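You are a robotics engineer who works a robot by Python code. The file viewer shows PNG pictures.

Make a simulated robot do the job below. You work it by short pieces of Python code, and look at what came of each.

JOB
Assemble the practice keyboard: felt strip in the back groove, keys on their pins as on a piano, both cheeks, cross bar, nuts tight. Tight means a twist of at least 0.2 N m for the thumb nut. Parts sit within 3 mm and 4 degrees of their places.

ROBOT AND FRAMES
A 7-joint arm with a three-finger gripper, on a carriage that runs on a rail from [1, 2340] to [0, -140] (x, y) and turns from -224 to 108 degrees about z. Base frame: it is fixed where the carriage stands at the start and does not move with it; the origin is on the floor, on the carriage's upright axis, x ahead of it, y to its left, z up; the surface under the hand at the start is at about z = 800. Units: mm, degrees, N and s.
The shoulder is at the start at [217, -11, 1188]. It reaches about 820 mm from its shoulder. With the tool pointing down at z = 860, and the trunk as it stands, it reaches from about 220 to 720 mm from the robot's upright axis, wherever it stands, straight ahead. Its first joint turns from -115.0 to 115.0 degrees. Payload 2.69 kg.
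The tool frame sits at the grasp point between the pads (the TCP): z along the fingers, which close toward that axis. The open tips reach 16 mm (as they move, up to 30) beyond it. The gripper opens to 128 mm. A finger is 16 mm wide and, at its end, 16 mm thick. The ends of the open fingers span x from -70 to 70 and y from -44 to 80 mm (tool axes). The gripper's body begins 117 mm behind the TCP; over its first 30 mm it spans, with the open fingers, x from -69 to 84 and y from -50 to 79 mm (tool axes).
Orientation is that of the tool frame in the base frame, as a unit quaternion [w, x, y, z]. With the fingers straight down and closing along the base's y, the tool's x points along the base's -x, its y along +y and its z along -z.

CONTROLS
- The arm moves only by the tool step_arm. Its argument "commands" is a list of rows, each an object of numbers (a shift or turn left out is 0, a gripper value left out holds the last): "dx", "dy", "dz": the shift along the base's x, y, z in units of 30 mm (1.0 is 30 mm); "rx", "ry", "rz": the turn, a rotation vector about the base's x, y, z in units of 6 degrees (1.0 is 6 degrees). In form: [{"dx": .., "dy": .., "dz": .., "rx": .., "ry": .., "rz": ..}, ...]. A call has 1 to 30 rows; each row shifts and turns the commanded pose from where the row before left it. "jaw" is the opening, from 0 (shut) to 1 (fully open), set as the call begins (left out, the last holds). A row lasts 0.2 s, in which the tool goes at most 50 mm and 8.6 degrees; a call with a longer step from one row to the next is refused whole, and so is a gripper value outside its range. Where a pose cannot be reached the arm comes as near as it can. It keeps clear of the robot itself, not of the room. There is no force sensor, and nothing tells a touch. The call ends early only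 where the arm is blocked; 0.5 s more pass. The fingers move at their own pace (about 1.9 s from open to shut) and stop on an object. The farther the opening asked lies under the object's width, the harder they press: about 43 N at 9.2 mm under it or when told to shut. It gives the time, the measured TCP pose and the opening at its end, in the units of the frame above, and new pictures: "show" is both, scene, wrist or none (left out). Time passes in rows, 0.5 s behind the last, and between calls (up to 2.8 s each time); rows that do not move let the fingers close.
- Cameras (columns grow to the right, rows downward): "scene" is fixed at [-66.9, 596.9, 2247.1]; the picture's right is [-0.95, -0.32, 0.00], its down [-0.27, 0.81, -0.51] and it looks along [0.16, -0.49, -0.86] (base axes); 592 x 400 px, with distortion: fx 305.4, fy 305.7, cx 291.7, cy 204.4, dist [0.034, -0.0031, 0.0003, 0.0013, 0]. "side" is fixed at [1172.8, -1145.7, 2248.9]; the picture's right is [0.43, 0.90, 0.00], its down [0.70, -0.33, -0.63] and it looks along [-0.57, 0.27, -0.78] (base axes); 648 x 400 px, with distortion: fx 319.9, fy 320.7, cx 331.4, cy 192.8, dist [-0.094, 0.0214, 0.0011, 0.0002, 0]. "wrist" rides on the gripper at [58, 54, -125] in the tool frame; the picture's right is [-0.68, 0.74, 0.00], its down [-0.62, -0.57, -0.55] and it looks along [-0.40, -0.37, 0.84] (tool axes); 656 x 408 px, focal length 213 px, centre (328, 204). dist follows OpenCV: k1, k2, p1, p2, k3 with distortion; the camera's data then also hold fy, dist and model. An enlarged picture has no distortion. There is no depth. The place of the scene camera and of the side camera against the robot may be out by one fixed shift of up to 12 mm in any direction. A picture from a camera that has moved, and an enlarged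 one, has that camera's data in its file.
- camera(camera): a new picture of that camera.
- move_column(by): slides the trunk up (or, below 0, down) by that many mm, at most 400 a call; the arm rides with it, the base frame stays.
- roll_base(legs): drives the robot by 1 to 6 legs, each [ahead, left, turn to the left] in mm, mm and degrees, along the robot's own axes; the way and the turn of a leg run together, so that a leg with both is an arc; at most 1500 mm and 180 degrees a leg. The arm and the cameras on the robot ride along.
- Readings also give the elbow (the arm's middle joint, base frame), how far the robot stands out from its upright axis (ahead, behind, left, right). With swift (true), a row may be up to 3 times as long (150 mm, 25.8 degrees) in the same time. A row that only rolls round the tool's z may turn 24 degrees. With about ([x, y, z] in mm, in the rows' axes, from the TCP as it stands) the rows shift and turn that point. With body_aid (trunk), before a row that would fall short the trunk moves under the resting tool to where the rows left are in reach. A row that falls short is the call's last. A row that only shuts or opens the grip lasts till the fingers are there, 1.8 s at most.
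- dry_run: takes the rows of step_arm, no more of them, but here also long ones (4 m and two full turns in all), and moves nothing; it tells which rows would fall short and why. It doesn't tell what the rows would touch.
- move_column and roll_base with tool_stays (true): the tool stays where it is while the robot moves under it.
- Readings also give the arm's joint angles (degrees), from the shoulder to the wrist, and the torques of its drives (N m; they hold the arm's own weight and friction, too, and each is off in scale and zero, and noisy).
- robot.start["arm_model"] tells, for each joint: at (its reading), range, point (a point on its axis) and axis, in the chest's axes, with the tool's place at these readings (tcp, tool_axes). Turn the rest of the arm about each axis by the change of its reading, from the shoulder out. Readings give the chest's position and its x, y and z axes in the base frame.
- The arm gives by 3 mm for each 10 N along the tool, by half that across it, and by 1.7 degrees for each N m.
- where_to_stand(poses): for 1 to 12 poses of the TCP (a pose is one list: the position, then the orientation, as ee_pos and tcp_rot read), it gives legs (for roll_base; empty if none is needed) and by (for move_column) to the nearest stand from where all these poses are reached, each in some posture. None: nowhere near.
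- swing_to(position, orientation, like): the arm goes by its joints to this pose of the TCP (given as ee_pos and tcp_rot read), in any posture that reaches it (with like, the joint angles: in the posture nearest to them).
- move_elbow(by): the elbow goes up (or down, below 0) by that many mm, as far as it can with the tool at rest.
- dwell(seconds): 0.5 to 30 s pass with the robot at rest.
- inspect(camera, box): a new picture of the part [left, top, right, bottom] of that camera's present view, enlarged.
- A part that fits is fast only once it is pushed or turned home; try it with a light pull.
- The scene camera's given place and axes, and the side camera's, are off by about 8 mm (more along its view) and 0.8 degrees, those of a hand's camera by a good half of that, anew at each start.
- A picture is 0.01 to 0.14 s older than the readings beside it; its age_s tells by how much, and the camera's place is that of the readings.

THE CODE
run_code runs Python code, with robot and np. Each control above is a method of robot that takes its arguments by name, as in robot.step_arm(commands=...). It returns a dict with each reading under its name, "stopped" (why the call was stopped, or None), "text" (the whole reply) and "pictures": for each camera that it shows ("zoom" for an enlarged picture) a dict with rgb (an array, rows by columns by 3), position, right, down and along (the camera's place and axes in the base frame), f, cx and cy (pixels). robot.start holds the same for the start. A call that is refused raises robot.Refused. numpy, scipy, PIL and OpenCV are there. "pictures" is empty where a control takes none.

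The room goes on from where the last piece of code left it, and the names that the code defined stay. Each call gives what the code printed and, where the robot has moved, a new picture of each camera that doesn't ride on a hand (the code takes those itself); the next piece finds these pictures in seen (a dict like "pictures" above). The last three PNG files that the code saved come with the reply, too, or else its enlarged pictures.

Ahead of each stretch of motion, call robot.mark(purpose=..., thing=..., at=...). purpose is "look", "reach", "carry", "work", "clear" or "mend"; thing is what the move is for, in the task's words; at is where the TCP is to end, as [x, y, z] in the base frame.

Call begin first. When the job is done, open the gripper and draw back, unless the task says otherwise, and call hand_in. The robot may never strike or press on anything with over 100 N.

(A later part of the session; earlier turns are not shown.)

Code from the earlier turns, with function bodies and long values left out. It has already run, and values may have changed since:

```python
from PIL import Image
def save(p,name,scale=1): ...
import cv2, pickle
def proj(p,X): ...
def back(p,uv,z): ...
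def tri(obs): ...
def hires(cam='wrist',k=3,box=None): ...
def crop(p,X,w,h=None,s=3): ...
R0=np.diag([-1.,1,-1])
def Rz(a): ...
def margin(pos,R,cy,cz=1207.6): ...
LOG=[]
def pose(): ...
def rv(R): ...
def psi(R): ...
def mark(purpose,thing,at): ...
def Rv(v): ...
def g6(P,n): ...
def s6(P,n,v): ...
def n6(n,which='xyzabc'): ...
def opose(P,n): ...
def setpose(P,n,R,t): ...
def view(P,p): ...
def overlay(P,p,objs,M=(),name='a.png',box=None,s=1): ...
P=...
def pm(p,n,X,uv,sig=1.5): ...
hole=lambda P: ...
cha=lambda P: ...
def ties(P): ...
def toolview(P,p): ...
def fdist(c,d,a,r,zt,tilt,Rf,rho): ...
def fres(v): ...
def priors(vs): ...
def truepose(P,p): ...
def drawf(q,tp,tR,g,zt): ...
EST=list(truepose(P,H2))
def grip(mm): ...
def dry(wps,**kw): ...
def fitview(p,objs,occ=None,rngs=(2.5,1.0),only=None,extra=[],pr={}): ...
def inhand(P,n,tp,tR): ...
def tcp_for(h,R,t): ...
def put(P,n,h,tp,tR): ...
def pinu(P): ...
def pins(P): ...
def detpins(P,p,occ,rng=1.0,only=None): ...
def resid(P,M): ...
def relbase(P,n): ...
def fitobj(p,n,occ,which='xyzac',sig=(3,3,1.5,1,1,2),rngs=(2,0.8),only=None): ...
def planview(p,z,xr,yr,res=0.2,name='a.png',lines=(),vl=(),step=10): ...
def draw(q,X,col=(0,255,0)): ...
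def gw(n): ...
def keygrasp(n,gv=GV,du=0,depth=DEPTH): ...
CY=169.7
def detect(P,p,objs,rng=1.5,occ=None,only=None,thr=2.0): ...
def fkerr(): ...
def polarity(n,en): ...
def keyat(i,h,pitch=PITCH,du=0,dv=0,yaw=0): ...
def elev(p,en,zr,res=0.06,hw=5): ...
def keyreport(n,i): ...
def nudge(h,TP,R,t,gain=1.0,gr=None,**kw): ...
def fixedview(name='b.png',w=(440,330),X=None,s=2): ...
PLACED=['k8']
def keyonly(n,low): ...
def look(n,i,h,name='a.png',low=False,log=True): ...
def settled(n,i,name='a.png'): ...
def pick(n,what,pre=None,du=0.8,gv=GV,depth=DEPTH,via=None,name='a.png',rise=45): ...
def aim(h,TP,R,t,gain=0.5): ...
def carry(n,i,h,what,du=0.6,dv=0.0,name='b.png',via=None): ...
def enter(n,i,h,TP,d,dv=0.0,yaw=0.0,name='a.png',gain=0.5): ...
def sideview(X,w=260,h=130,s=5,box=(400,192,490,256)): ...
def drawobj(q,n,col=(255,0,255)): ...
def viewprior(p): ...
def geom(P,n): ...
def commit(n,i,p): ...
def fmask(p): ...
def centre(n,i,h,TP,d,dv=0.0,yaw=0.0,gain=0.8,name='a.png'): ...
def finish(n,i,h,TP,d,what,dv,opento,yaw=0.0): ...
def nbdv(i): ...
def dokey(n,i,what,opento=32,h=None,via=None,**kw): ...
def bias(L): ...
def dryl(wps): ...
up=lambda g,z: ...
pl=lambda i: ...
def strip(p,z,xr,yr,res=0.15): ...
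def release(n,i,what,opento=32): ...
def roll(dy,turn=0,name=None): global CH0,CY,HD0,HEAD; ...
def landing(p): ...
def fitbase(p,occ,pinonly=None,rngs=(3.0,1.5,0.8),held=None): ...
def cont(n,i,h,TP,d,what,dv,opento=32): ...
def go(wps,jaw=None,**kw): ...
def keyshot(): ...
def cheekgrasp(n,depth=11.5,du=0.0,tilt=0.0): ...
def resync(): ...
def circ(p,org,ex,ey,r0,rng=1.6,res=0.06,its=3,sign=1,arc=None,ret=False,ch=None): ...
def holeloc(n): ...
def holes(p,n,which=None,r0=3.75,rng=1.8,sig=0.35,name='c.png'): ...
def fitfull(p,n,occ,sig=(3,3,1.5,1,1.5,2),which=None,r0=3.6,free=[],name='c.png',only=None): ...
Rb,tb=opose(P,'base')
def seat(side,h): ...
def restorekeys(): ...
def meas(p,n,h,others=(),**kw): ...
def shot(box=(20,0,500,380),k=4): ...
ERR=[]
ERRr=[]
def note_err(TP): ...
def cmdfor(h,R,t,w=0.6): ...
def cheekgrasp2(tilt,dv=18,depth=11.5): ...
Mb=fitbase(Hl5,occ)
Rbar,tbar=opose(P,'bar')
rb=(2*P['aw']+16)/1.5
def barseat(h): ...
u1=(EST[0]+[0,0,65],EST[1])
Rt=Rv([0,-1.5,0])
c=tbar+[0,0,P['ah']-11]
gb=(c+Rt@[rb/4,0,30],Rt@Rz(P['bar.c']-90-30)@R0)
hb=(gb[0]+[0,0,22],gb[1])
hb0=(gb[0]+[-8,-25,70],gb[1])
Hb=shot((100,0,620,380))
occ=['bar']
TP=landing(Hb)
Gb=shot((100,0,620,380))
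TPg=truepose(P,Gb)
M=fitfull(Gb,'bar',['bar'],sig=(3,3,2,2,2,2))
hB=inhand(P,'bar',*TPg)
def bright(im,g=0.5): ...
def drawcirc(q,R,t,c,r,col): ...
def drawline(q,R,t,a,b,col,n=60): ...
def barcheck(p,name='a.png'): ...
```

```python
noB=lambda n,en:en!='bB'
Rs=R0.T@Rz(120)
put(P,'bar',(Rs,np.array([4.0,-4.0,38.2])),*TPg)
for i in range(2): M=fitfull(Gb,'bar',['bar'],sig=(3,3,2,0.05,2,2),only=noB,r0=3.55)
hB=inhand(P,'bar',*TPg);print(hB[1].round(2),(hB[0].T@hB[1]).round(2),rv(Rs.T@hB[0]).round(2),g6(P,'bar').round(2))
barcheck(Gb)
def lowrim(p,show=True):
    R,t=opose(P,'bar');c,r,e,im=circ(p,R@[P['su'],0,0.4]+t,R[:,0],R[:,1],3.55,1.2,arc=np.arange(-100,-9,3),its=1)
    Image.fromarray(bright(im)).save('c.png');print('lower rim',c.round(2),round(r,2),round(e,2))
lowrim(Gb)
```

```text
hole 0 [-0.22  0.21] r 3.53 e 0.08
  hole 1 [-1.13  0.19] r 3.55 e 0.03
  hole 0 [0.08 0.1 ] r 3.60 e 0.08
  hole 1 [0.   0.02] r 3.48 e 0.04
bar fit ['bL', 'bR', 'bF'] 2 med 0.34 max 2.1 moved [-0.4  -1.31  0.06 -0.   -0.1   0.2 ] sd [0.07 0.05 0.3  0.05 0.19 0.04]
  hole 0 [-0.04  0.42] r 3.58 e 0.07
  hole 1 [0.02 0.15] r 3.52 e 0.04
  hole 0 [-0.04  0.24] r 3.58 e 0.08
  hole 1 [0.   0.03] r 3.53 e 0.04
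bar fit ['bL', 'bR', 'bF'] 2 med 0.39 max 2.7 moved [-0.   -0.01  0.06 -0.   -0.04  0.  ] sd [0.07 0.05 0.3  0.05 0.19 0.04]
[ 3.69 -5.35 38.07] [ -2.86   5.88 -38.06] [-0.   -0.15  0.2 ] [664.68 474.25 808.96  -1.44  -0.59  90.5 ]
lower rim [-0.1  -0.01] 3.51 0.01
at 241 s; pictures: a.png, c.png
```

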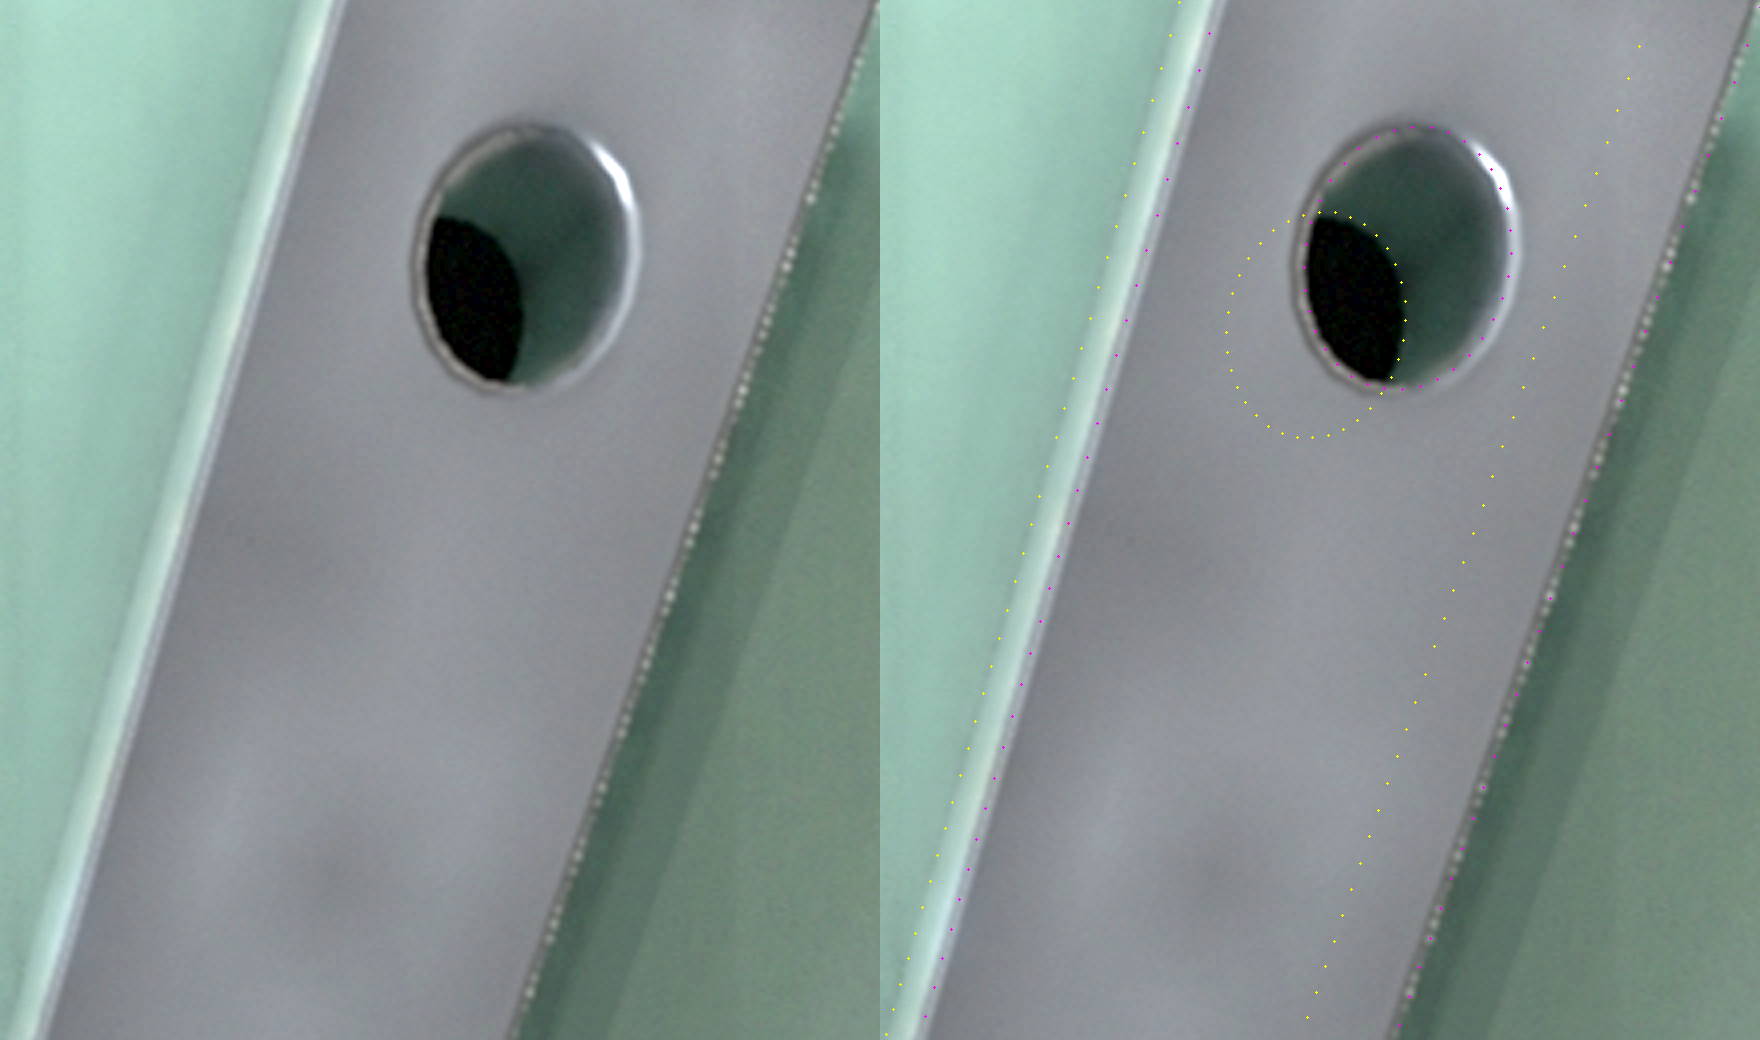

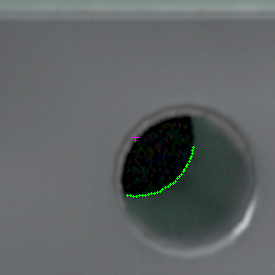

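```python
ERR[:]=[np.array([-0.7,1.2,0.2])];ERRr[:]=[np.zeros(3)]
tg=cmdfor(hB,*barseat(79));print(tg[0],psi(tg[1]))
w1=(EST[0]+[-12,-12,70],EST[1]);w2=(tg[0]+[-2,14,24],tg[1])
mark('carry','cross bar',tcp_for(hB,*barseat(38.5))[0])
go([w1,w2,tg],blend=40,vend=6)
Ha=shot((20,0,620,380))
def measbar(p,h):
    put(P,'bar',h,*p['tcp']);occ=['base','bar','ch1','ch2']+PLACED
    Mb=fitbase(p,occ);restorekeys()
    TP=landing(p);put(P,'bar',h,*TP)
    M=fitfull(p,'bar',occ,sig=(1,1,1,0.05,1,1),only=noB,r0=3.55)
    h2=inhand(P,'bar',*TP);R,t=opose(P,'bar')
    print('inhand change',(h2[1]-h[1]).round(2),rv(h[0].T@h2[0]).round(2))
    for s in(1,-1): print(' hole',(Rb.T@(R@[s*P['su'],0,0]+t-tb)-[-s*P['su'],P['sv'],0]).round(2))
    print(' rot',rv(barseat(0)[0].T@R).round(2))
    return TP,h2,Mb,M
TP,h2,Mb,M=measbar(Ha,hB);ERR.clear();ERRr.clear();note_err(TP)
overlay(P,Ha,['bar','ch1','ch2'],Mb+M,name='a.png',s=0.7)
```

```text
[ 577.95501983 -183.66984874  931.68151862] 42.46962600255775
23 rows t 246.4 pos [ 574.8 -182.8  931.8] psi 42.45 tilt [ 0.0007 -0.0019] grip 19.6 q [26.5, 14.2, 65.8, 51.6, -20.4, 73.7, -104.3] tq [0.09, 1.8, -16.35, -4.46, 0.01, -0.02, 0.06] stopped None err [-3.16  0.87  0.12] [-0.06  0.1  -0.02]
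basefit 67 med 0.39 out 0.04 [ 0.16 -1.17 -0.28  0.02 -0.08 -0.02] sd [0.11 0.15 0.04] rear ends 13
true-cmd [-1.55  1.53  0.43] [ 0.1   0.07 -0.06] | fk-cmd [-1.72 -1.66  1.01] [0.12 0.04 0.  ]
  hole 0 [1.01 0.05] r 4.34 e 0.26
  hole 1 [-0.37  0.14] r 2.26 e 0.26
  hole 0 [1.01 0.05] r 4.34 e 0.26
  hole 1 [-0.37  0.14] r 2.26 e 0.26
Traceback (most recent call last):
  File "code96", line 17, in <module>
    TP,h2,Mb,M=measbar(Ha,hB);ERR.clear();ERRr.clear();note_err(TP)
               ~~~~~~~^^^^^^^
  File "code96", line 11, in measbar
    M=fitfull(p,'bar',occ,sig=(1,1,1,0.05,1,1),only=noB,r0=3.55)
  File "code74", line 8, in fitfull
    print(n,'fit',[m['e'] for m in M],len(H),'med %.2f max %.1f'%(np.median(abs(r)),abs(r).max()),'moved',(g6(P,n)-v).round(2),'sd',np.round(list(sd.values()),2))
                                                                                    ~~~~~~~~~~^^
ValueError: zero-size array to reduction operation maximum which has no identity
at 246 s; pictures: scene, side, c.png
```

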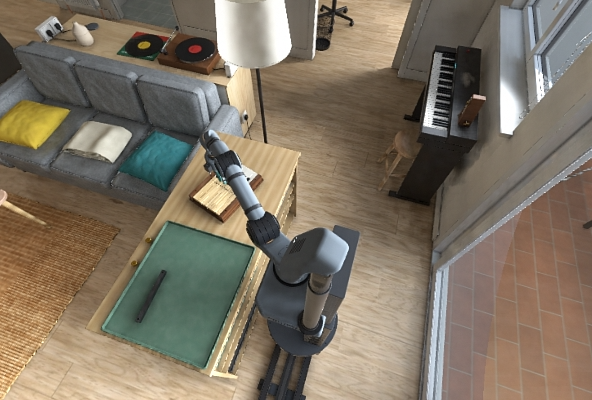

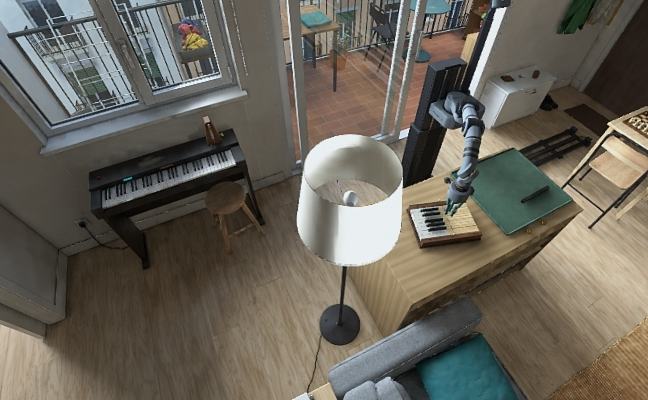

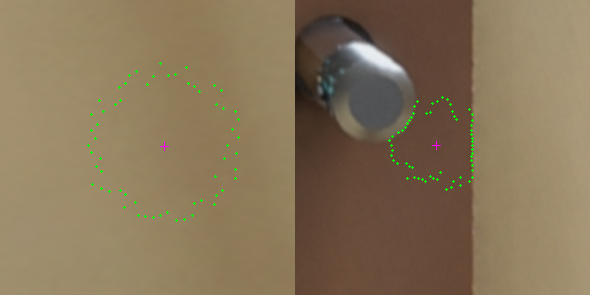

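```python
setpose(P,'bar',Rbar,tbar)
X=tbar+[0,0,20]
uv=proj(view(P,dict(robot.camera(camera='scene')['pictures']['scene'],cam='scene',**{})) if False else dict(seen['scene']),X)[0] if False else None
a=hires('scene',6,(105,262,195,330));b=hires('side',6,(490,165,580,228))
ia=crop(view(P,a),X,420,420,2);ib=crop(view(P,b),X,420,420,2)
drawobj(ia,'bar');drawobj(ib,'bar')
Image.fromarray(np.hstack([ia['rgb'],ib['rgb']])).save('a.png')
SA,SB=a,b
save(Ha,'b.png',0.6)
for r in LOG[-5:]: print(r.get('time_s'),r.get('ee_pos'),r.get('grip_width'),r.get('joint torques'))
```

```text
234.5 [484.9, -138.5, 878.6] 42.2 [0.65, 1.88, -14.51, -3.25, -0.2, 0.19, -0.01]
239.3 [669.5, 477.5, 871.4] 41.9 [0.23, 1.72, -16.46, -4.44, 0.04, -0.11, -0.01]
240.4 [669.1, 477.3, 847.1] 41.9 [0.29, 1.71, -16.75, -4.52, 0.03, -0.12, 0.05]
241.4 [670.8, 477.3, 845.6] 27.7 [0.49, 1.61, -16.45, -4.76, 0.03, -0.17, 0.0]
246.4 [574.8, -182.8, 931.8] 19.6 [0.09, 1.8, -16.35, -4.46, 0.01, -0.02, 0.06]
at 246 s; pictures: a.png, b.png
```

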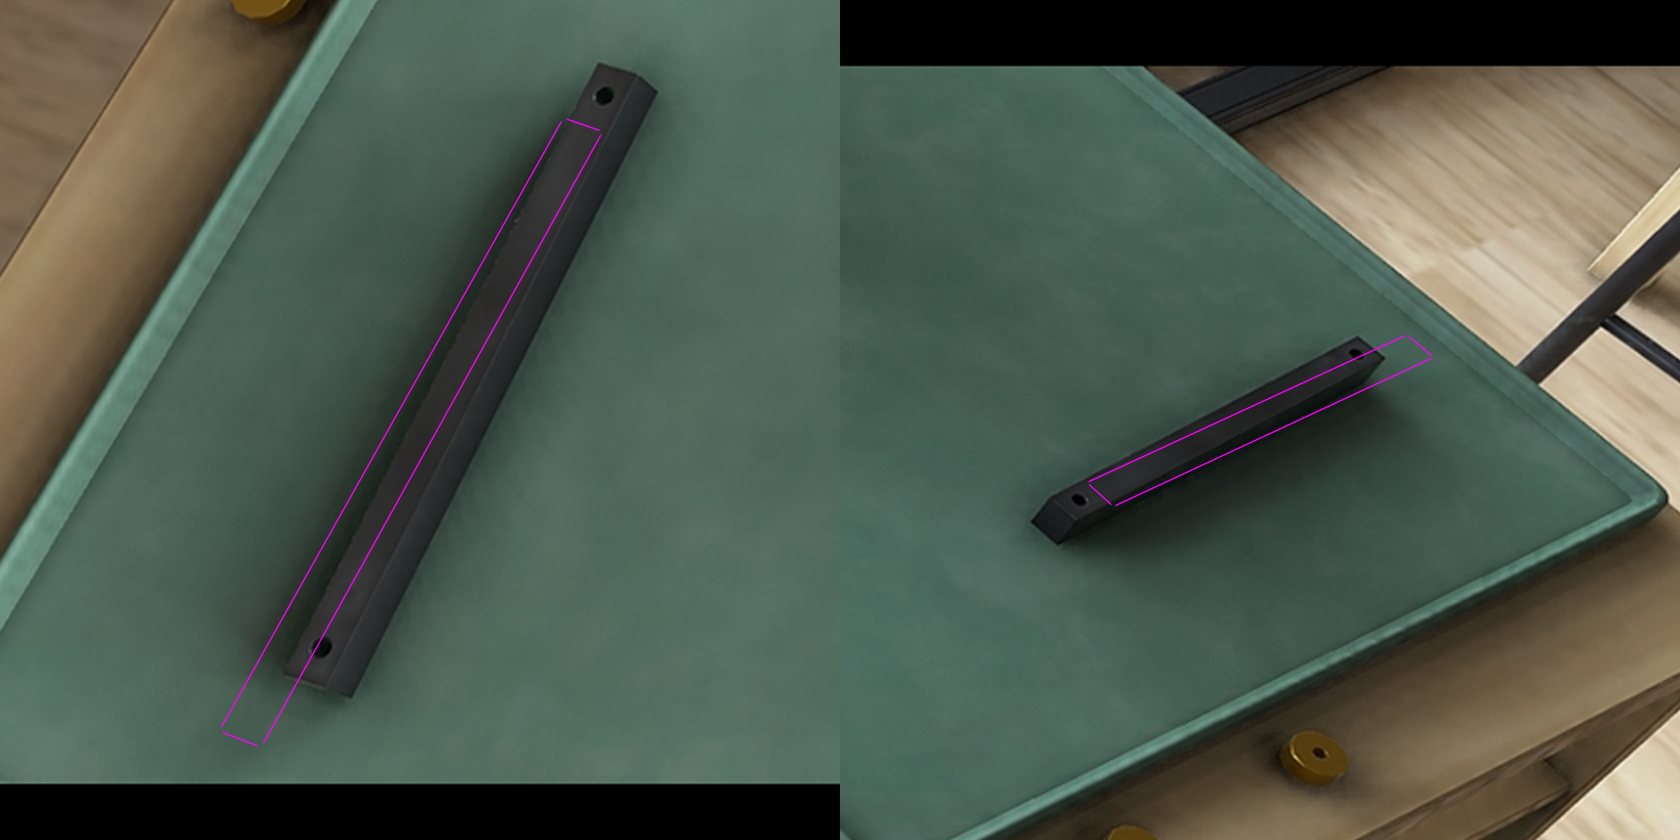

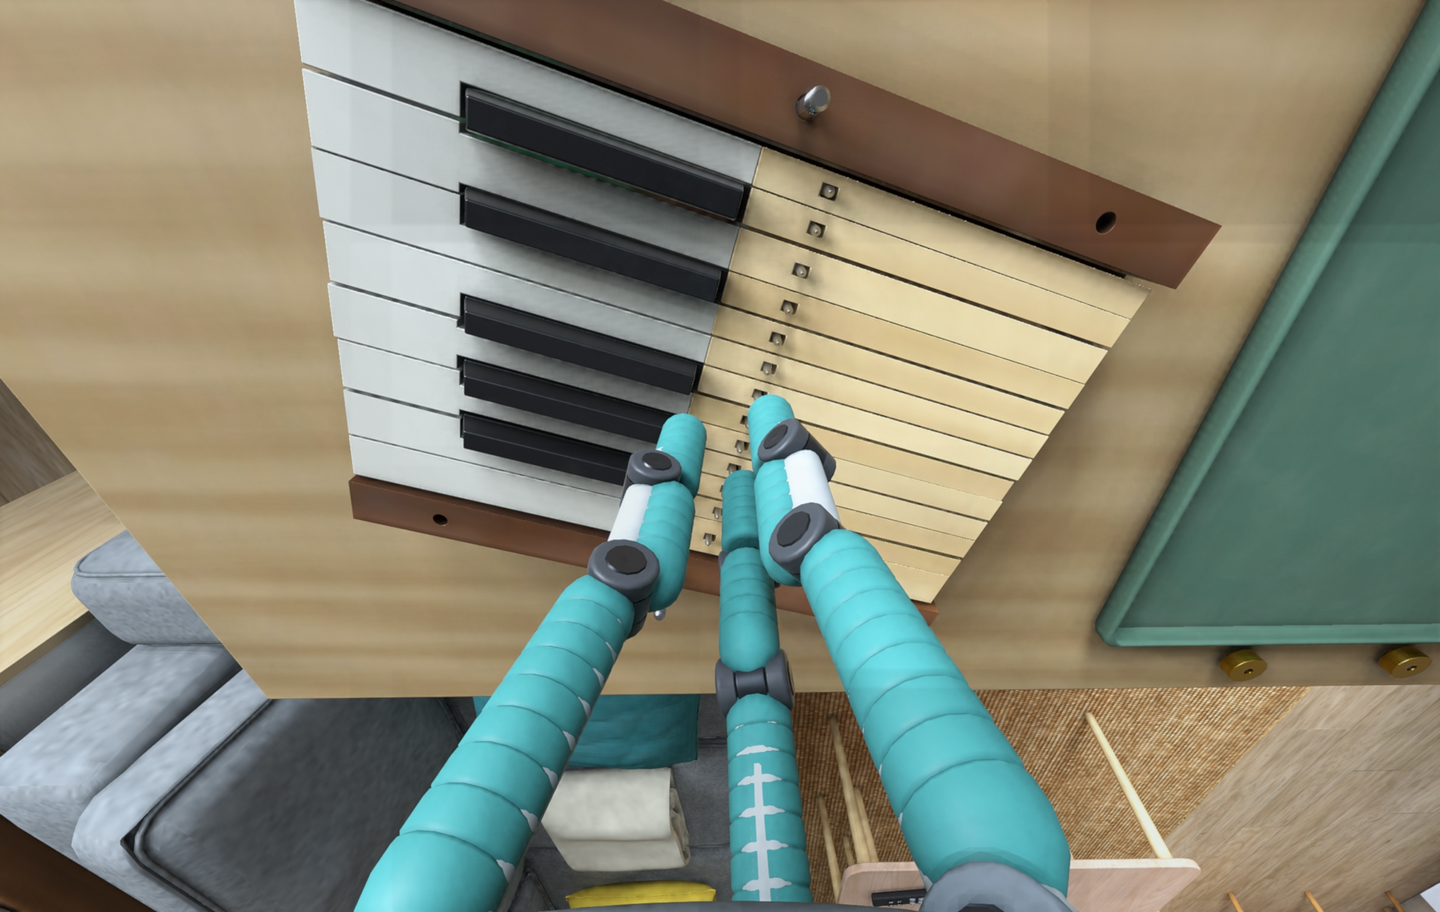

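```python
zt=P['tz']+P['ah']
A1=back(ia,(604,95),zt);A2=back(ia,(321,647),zt);B1=back(ib,(238,499),zt);B2=back(ib,(517,354),zt)
print(A1,B1,A2,B2,np.linalg.norm(A1-A2),np.linalg.norm(B1-B2))
print(tri([(ia,(604,95)),(ib,(238,499))]),tri([(ia,(321,647)),(ib,(517,354))]))
e1=(A1+B1)/2;e2=(A2+B2)/2;c=(e1+e2)/2;yaw=np.degrees(np.arctan2(*(e2-e1)[[1,0]]));print(c,yaw)
s6(P,'bar',np.array([c[0],c[1],P['tz'],0,0,yaw]))
for k in ['k7','k12','k9','k2']: print(k,relbase(P,k)[:2].round(1))
print([round(v[0],1) for k,v in pins(P).items() if k.startswith('b')])
```

```text
[664.25128577 343.24189045 829.77183776] [663.67815464 343.4139741  829.77183776] [655.50720719 558.57556698 829.77183776] [655.62580671 559.1791418  829.77183776] 215.51113929086003 215.9153720747042
(array([663.9141627 , 343.21375077, 830.10601128]), [array([ 0.5, -0.1]), array([0.4, 0.1])]) (array([655.58346418, 558.69098596, 830.00501197]), [array([-0.6,  0.1]), array([-0.5, -0. ])])
[659.76561358 451.10264333 829.77183776] 92.23122339626038
k7 [-43.9  18.8]
k12 [-3.7 18.6]
k9 [23.5 18.5]
k2 [50.3 18.8]
[np.float64(-87.4), np.float64(-73.9), np.float64(-58.8), np.float64(-43.6), np.float64(-30.2), np.float64(-16.7), np.float64(-3.2), np.float64(10.2), np.float64(23.7), np.float64(37.1), np.float64(50.6), np.float64(64.1), np.float64(82.6)]
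at 246 s; pictures: none, as the robot has not moved
```

```python
Rbar,tbar=opose(P,'bar')
def bargrasp(depth):
    Rbar,tbar=opose(P,'bar')
    return tbar+Rbar@[0,-rb/4,P['ah']-depth+30],Rz(P['bar.c']-120)@R0
gb=bargrasp(17);print(gb[0],margin(gb[0],gb[1],CY))
hb=(gb[0]+[0,0,27],gb[1]);hb0=(gb[0]+[-6,-25,62],gb[1]);u1=(EST[0]+[2,20,12],EST[1])
mark('mend','cross bar',gb[0])
go([u1,hb0,hb],blend=22,vend=8,jaw=42/128.1)
Hb2=shot((100,0,620,380));occ=['bar']
for k,v in zip(n6(Hb2['id']),g6(P,Hb['id'])): P[k]=v*0.5
TP=landing(Hb2)
M=fitfull(Hb2,'bar',['bar'],sig=(2,2,1,0.05,0.2,1),only=noB,r0=3.55)
overlay(P,Hb2,['bar'],M,name='a.png',s=0.7)
```

```text
[665.35992018 451.3206081  842.77183776] 24.37819473791717
20 rows t 250.9 pos [664.  454.9 869.7] psi -27.66 tilt [-0.0024 -0.0015] grip 41.7 q [-31.9, 13.2, 72.5, 52.9, -17.4, 64.1, 28.6] tq [0.8, 1.91, -16.23, -4.31, 0.07, -0.06, -0.06] stopped None err [-1.36  3.58 -0.07] [-0.08  0.14  0.11]
true-cmd [-1.54  4.26  0.43] [0.02 0.06 0.03] | fk-cmd [-1.62 -0.69 -0.21] [-0.05  0.1  -0.02]
  hole 0 [-0.23  0.35] r 3.63 e 0.05
  hole 1 [-0.12  0.28] r 3.56 e 0.03
  hole 0 [-0.11  0.23] r 3.63 e 0.06
  hole 1 [-0.07  0.2 ] r 3.54 e 0.03
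bar fit ['bL', 'bR', 'bF'] 2 med 0.48 max 3.7 moved [ 0.69 -0.14  0.26 -0.   -0.14  0.04] sd [0.08 0.04 0.26 0.05 0.16 0.05]
at 251 s; pictures: scene, side, c.png, a.png
```

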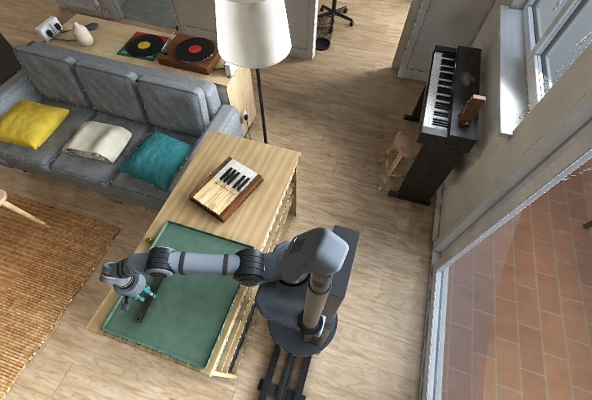

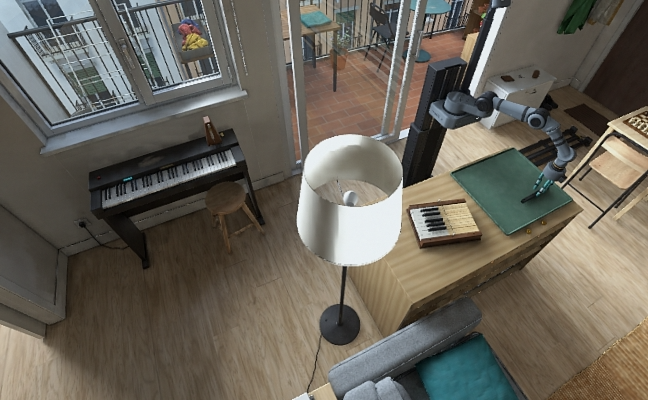

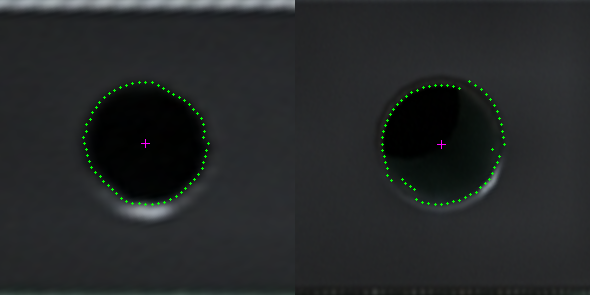

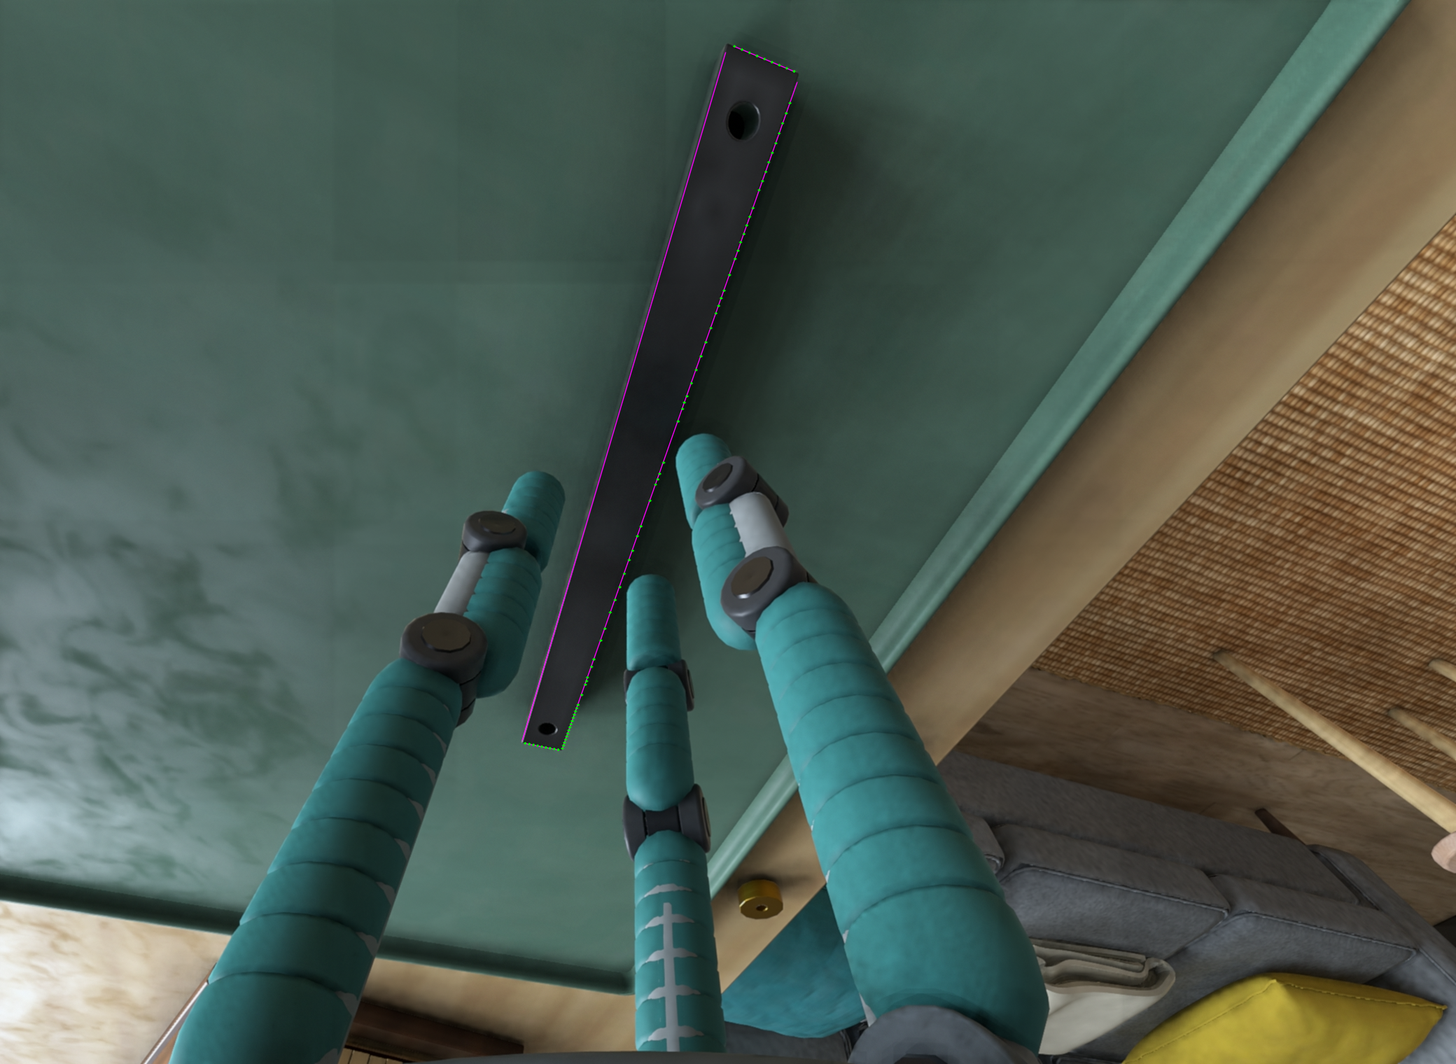

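```python
gb=bargrasp(17)
go([(gb[0]+[1.8,-4.2,0.2],gb[1])],v=14,acc=8,vend=6)
grip(16)
def inhandbar(p,h0):
    TP=truepose(P,p);put(P,'bar',h0,*TP)
    for i in range(2): M=fitfull(p,'bar',['bar'],sig=(3,3,2,0.05,2,2),only=noB,r0=3.55)
    h=inhand(P,'bar',*TP);print('IN HAND',(h[0].T@h[1]).round(2),rv(Rs.T@h[0]).round(2));return h
Gb2=shot((180,0,400,330))
hB=inhandbar(Gb2,(Rs,Rs@[0,5.9,-35]))
go([(EST[0]+[0,0,11],EST[1])],v=6,acc=4)
Gb3=shot((180,0,400,330))
hB2=inhandbar(Gb3,hB)
Image.fromarray(np.hstack([Gb2['rgb'],Gb3['rgb']])).save('a.png')
```

```text
4 rows t 252.1 pos [665.3 450.8 843. ] psi -27.66 tilt [0. 0.] grip 41.7 q [-31.0, 12.6, 76.7, 50.2, -16.8, 62.3, 28.8] tq [-0.05, 1.97, -16.1, -4.29, 0.05, -0.06, 0.03] stopped None err [-2.56  3.9  -0.24] [0.   0.   0.08]
t 253.0 pos [665.1 450.8 842.8] psi -27.66 tilt [0. 0.] grip 27.1 q [-31.1, 12.6, 76.7, 50.2, -16.8, 62.3, 28.8] tq [0.57, 1.41, -16.13, -4.68, -0.08, -0.04, -0.01] stopped None err [-2.76  3.9  -0.44] [0.   0.   0.08]
  hole 0 [-0.13  0.4 ] r 3.65 e 0.08
  hole 1 [0.08 0.2 ] r 3.55 e 0.04
  hole 0 [0.06 0.19] r 3.67 e 0.07
  hole 1 [0.   0.02] r 3.48 e 0.04
bar fit ['bL', 'bF'] 2 med 0.49 max 2.5 moved [-0.23  0.27  1.27 -0.   -1.14  0.22] sd [0.1  0.07 0.65 0.05 0.4  0.06]
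  hole 0 [0.12 0.32] r 3.68 e 0.08
  hole 1 [-0.06  0.04] r 3.47 e 0.04
  hole 0 [0.11 0.08] r 3.68 e 0.07
  hole 1 [-0.01  0.01] r 3.45 e 0.04
bar fit ['bL', 'bF'] 2 med 0.33 max 2.8 moved [-0.03 -0.02  0.14 -0.   -0.09  0.01] sd [0.1  0.07 0.59 0.05 0.36 0.06]
IN HAND [ -0.44   6.15 -33.59] [-0.   -1.22  0.23]
3 rows t 254.0 pos [665.2 449.2 853.8] psi -27.66 tilt [0. 0.] grip 27.1 q [-31.4, 13.2, 74.5, 52.4, -16.7, 62.1, 28.6] tq [0.79, 1.02, -16.32, -4.86, -0.11, 0.11, -0.01] stopped None err [-2.66  2.3  -0.44] [0.   0.   0.08]
  hole 0 [0.18 0.22] r 3.64 e 0.07
  hole 1 [-0.2   0.06] r 3.79 e 0.04
  hole 0 [0.17 0.08] r 3.65 e 0.05
  hole 1 [-0.01  0.01] r 3.78 e 0.04
bar fit ['bL', 'bF'] 2 med 0.49 max 1.3 moved [-0.04 -0.12  0.07 -0.   -0.09  0.16] sd [0.1  0.07 0.63 0.05 0.39 0.06]
  hole 0 [0.22 0.21] r 3.63 e 0.05
  hole 1 [-0.07  0.05] r 3.78 e 0.05
  hole 0 [0.17 0.09] r 3.65 e 0.05
  hole 1 [-0.    0.01] r 3.78 e 0.04
bar fit ['bL', 'bF'] 2 med 0.48 max 1.3 moved [-0.   -0.    0.03 -0.   -0.02  0.  ] sd [0.1  0.07 0.63 0.05 0.38 0.06]
IN HAND [ -0.61   6.2  -33.48] [-0.   -1.34  0.39]
at 254 s; pictures: scene, side, c.png, a.png
```

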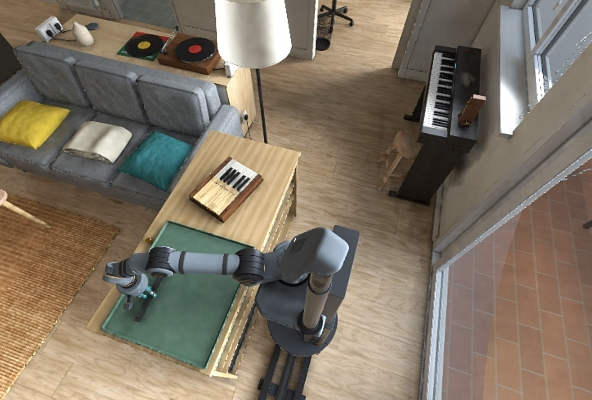

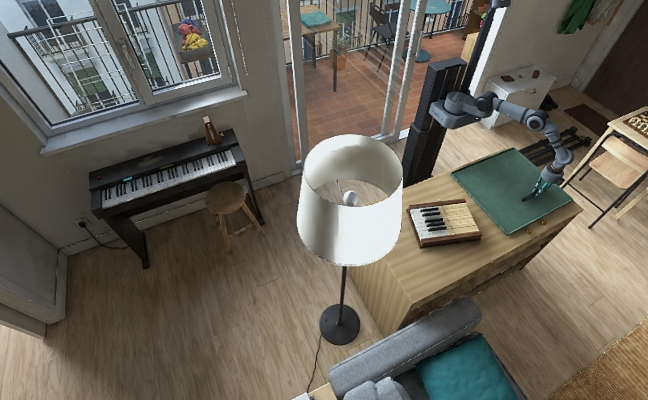

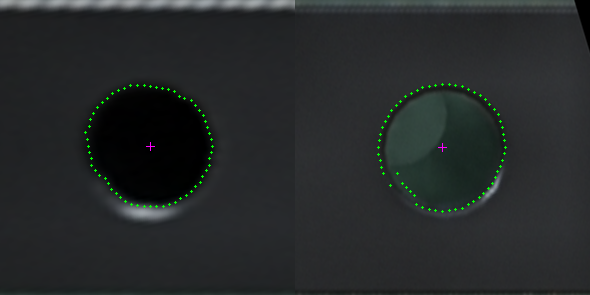

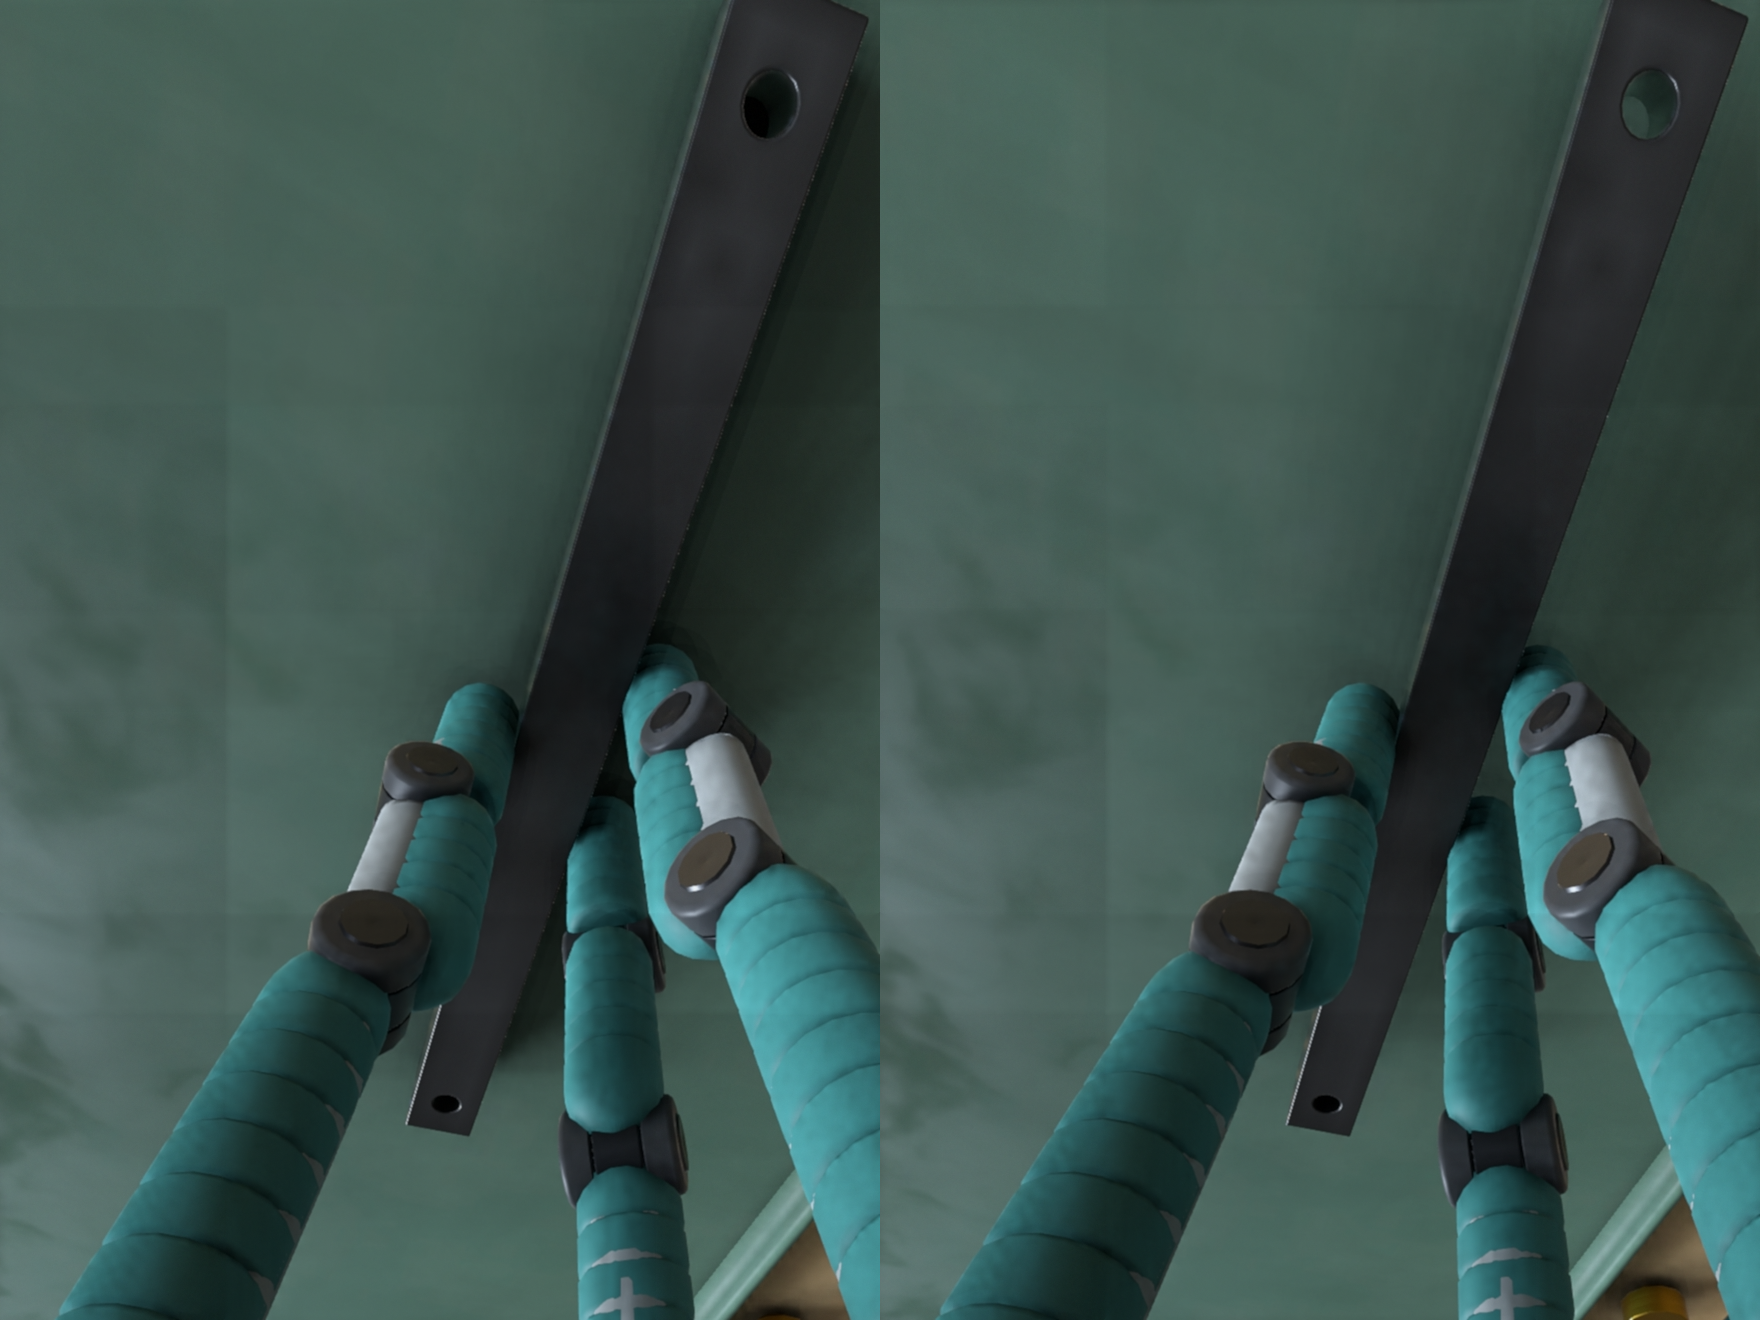

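```python
TPg=truepose(P,Gb2);put(P,'bar',(Rs,Rs@[0,5.9,-35]),*TPg)
for i in range(2): M=fitfull(Gb2,'bar',['bar'],sig=(3,3,0.5,0.05,0.12,2),only=noB,r0=3.55)
hB=inhand(P,'bar',*TPg);print('IN HAND',(hB[0].T@hB[1]).round(2),rv(Rs.T@hB[0]).round(2))
ERR[:]=[np.array([-1.3,1.4,0.3])];ERRr[:]=[np.array([0.08,0.05,-0.04])]
tg=cmdfor(hB,*barseat(79));print(tg[0],psi(tg[1]))
w1=(EST[0]+[-10,-20,45],EST[1]);w2=(tg[0]+[-2,14,24],tg[1])
mark('carry','cross bar',tcp_for(hB,*barseat(41.5))[0])
go([w1,w2,tg],blend=40,vend=6,acc=10)
Ha2=shot((20,0,620,380))
put(P,'bar',hB,*pose())
overlay(P,Ha2,['bar','ch1','ch2'],name='a.png',s=0.7)
```

```text
hole 0 [-0.27  0.37] r 3.62 e 0.07
  hole 1 [-0.86  0.23] r 3.56 e 0.04
  hole 0 [-0.11  0.32] r 3.64 e 0.08
  hole 1 [-0.04  0.13] r 3.56 e 0.04
bar fit ['bL', 'bF'] 2 med 0.57 max 2.6 moved [ 0.06  0.46 -0.42 -0.   -0.08  0.13] sd [0.07 0.04 0.18 0.05 0.11 0.04]
  hole 0 [-0.19  0.31] r 3.63 e 0.09
  hole 1 [-0.11  0.23] r 3.56 e 0.05
  hole 0 [-0.11  0.22] r 3.64 e 0.07
  hole 1 [-0.01  0.07] r 3.56 e 0.02
bar fit ['bL', 'bF'] 2 med 0.50 max 2.5 moved [-0.01 -0.    0.04 -0.   -0.03  0.  ] sd [0.07 0.04 0.18 0.05 0.11 0.04]
IN HAND [  0.4    5.83 -35.37] [-0.   -0.11  0.14]
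[ 581.6495478  -184.89546673  928.89819751] 42.57773369233445
22 rows t 258.8 pos [ 579.8 -183.7  928.8] psi 42.45 tilt [ 0.0036 -0.0093] grip 27.1 q [27.7, 12.2, 66.1, 51.0, -20.9, 73.5, -103.2] tq [0.08, 2.04, -16.55, -4.72, 0.0, -0.05, 0.04] stopped None err [-1.85  1.2  -0.1 ] [-0.42 -0.05 -0.12]
at 259 s; pictures: scene, side, c.png, a.png
```

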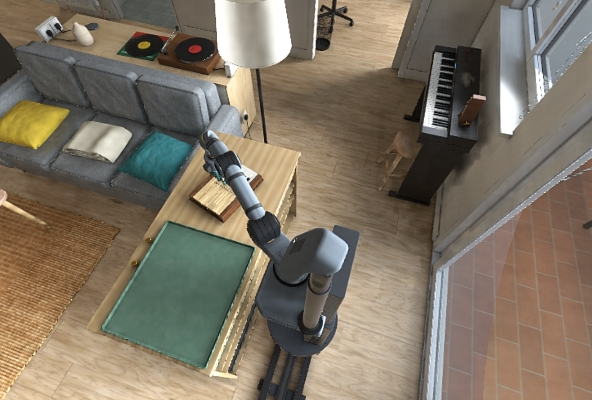

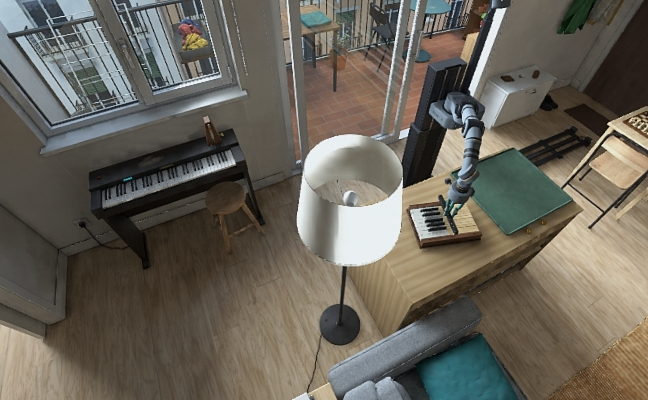

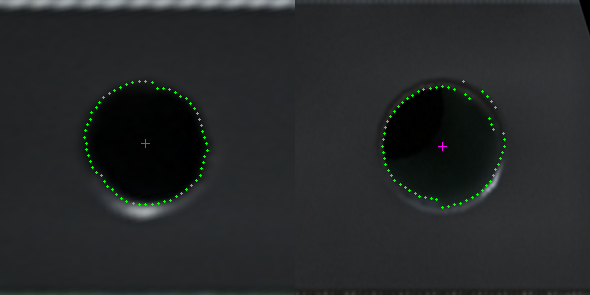

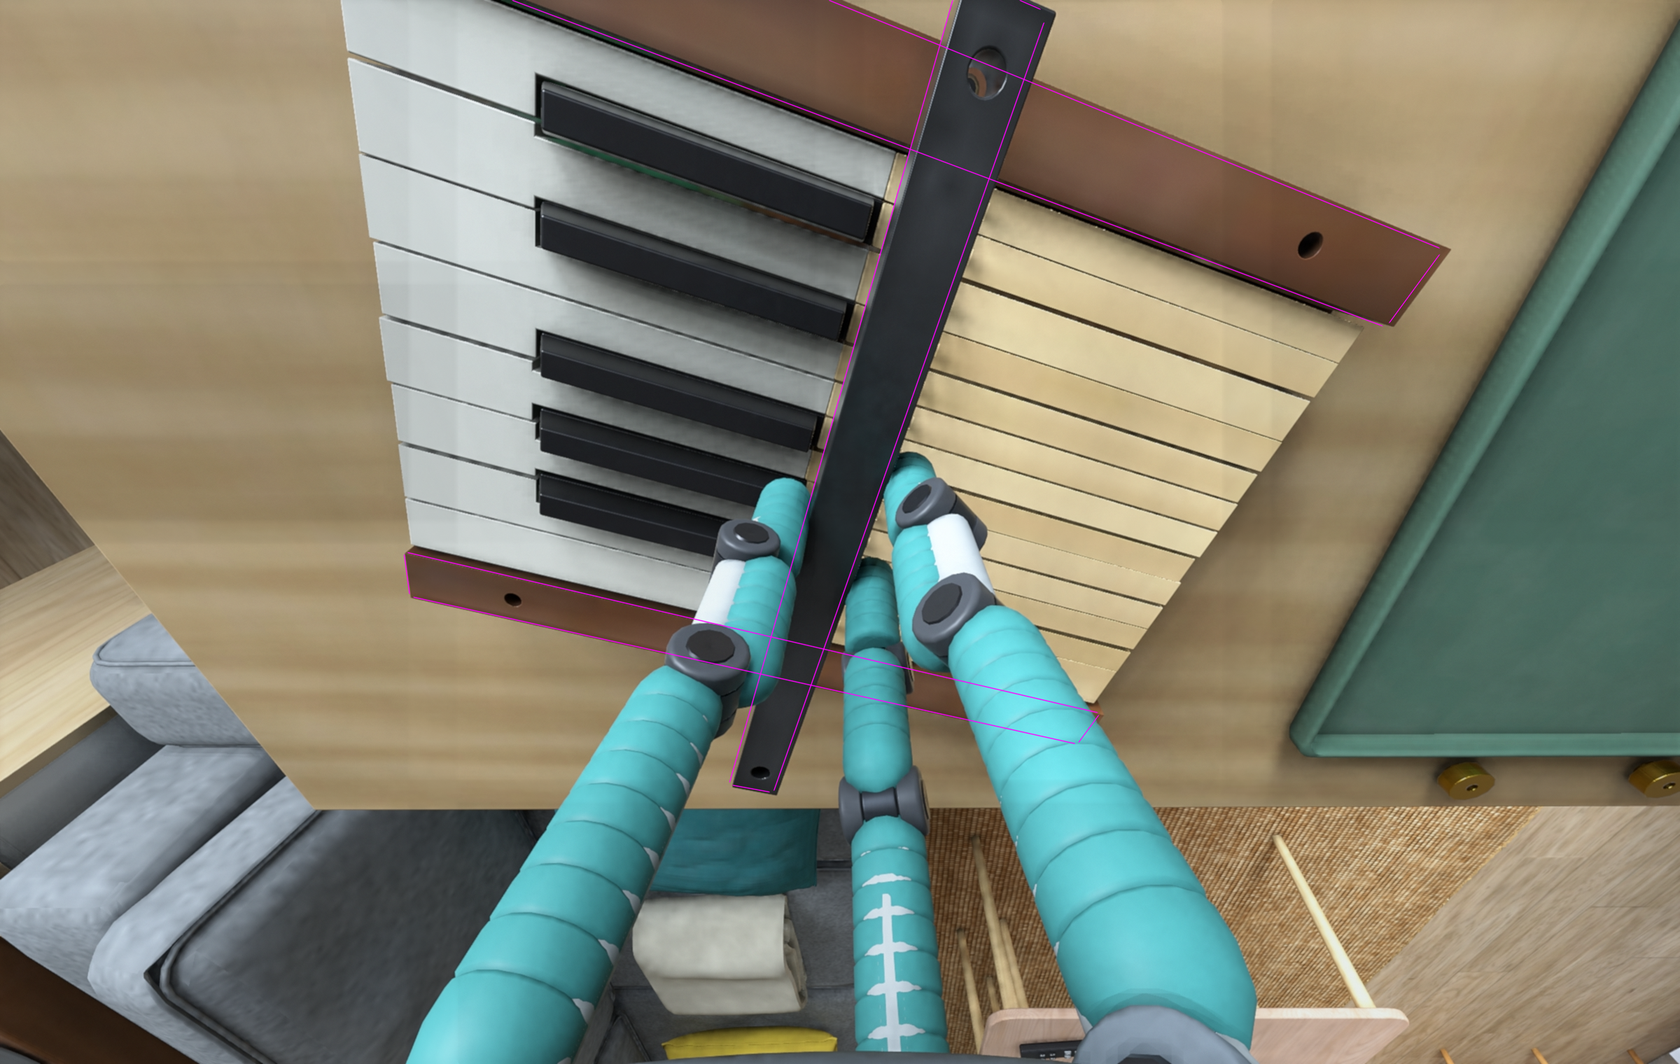

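```python
def measbar(p,h):
    put(P,'bar',h,*p['tcp']);occ=['base','bar','ch1','ch2']+PLACED
    Mb=fitbase(p,occ);restorekeys()
    TP=landing(p);put(P,'bar',h,*TP)
    M=fitfull(p,'bar',occ,sig=(1,1,0.3,0.05,0.15,1),only=noB,r0=3.55)
    h2=inhand(P,'bar',*TP);R,t=opose(P,'bar')
    print('inhand change',(h[0].T@(h2[1]-h[1])).round(2),rv(h[0].T@h2[0]).round(2))
    for s in(1,-1): print(' hole',(Rb.T@(R@[s*P['su'],0,0]+t-tb)-[-s*P['su'],P['sv'],0]).round(2))
    print(' rot',rv(barseat(0)[0].T@R).round(2))
    return TP,h2,Mb,M
TP,h2,Mb,M=measbar(Ha2,hB);ERR.clear();ERRr.clear();note_err(TP)
overlay(P,Ha2,['bar','ch1','ch2'],Mb+M,name='b.png',s=0.7)
barcheck(Ha2)
```

```text
basefit 62 med 0.63 out 0.08 [-0.12 -0.59 -0.93 -0.03 -0.04  0.02] sd [0.13 0.15 0.04] rear ends 13
true-cmd [-1.55  1.96  0.28] [-0.44  0.04 -0.1 ] | fk-cmd [-1.62 -1.95  3.53] [-0.49  0.02 -0.08]
  hole 0 [0.   0.12] r 3.50 e 0.09
  hole 1 [0.07 0.23] r 3.81 e 0.05
  hole 0 [0.01 0.06] r 3.50 e 0.09
  hole 1 [0.   0.02] r 3.81 e 0.05
bar fit ['bL', 'bF'] 2 med 0.28 max 2.4 moved [-0.2  -0.05  0.05 -0.   -0.01  0.07] sd [0.04 0.06 0.19 0.05 0.12 0.03]
inhand change [0.18 0.11 0.05] [-0.   -0.01  0.07]
 hole [-0.49  0.05 78.8 ]
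 hole [-0.49  0.07 79.37]
 rot [0.49 0.15 0.  ]
at 259 s; pictures: c.png, b.png, a.png
```

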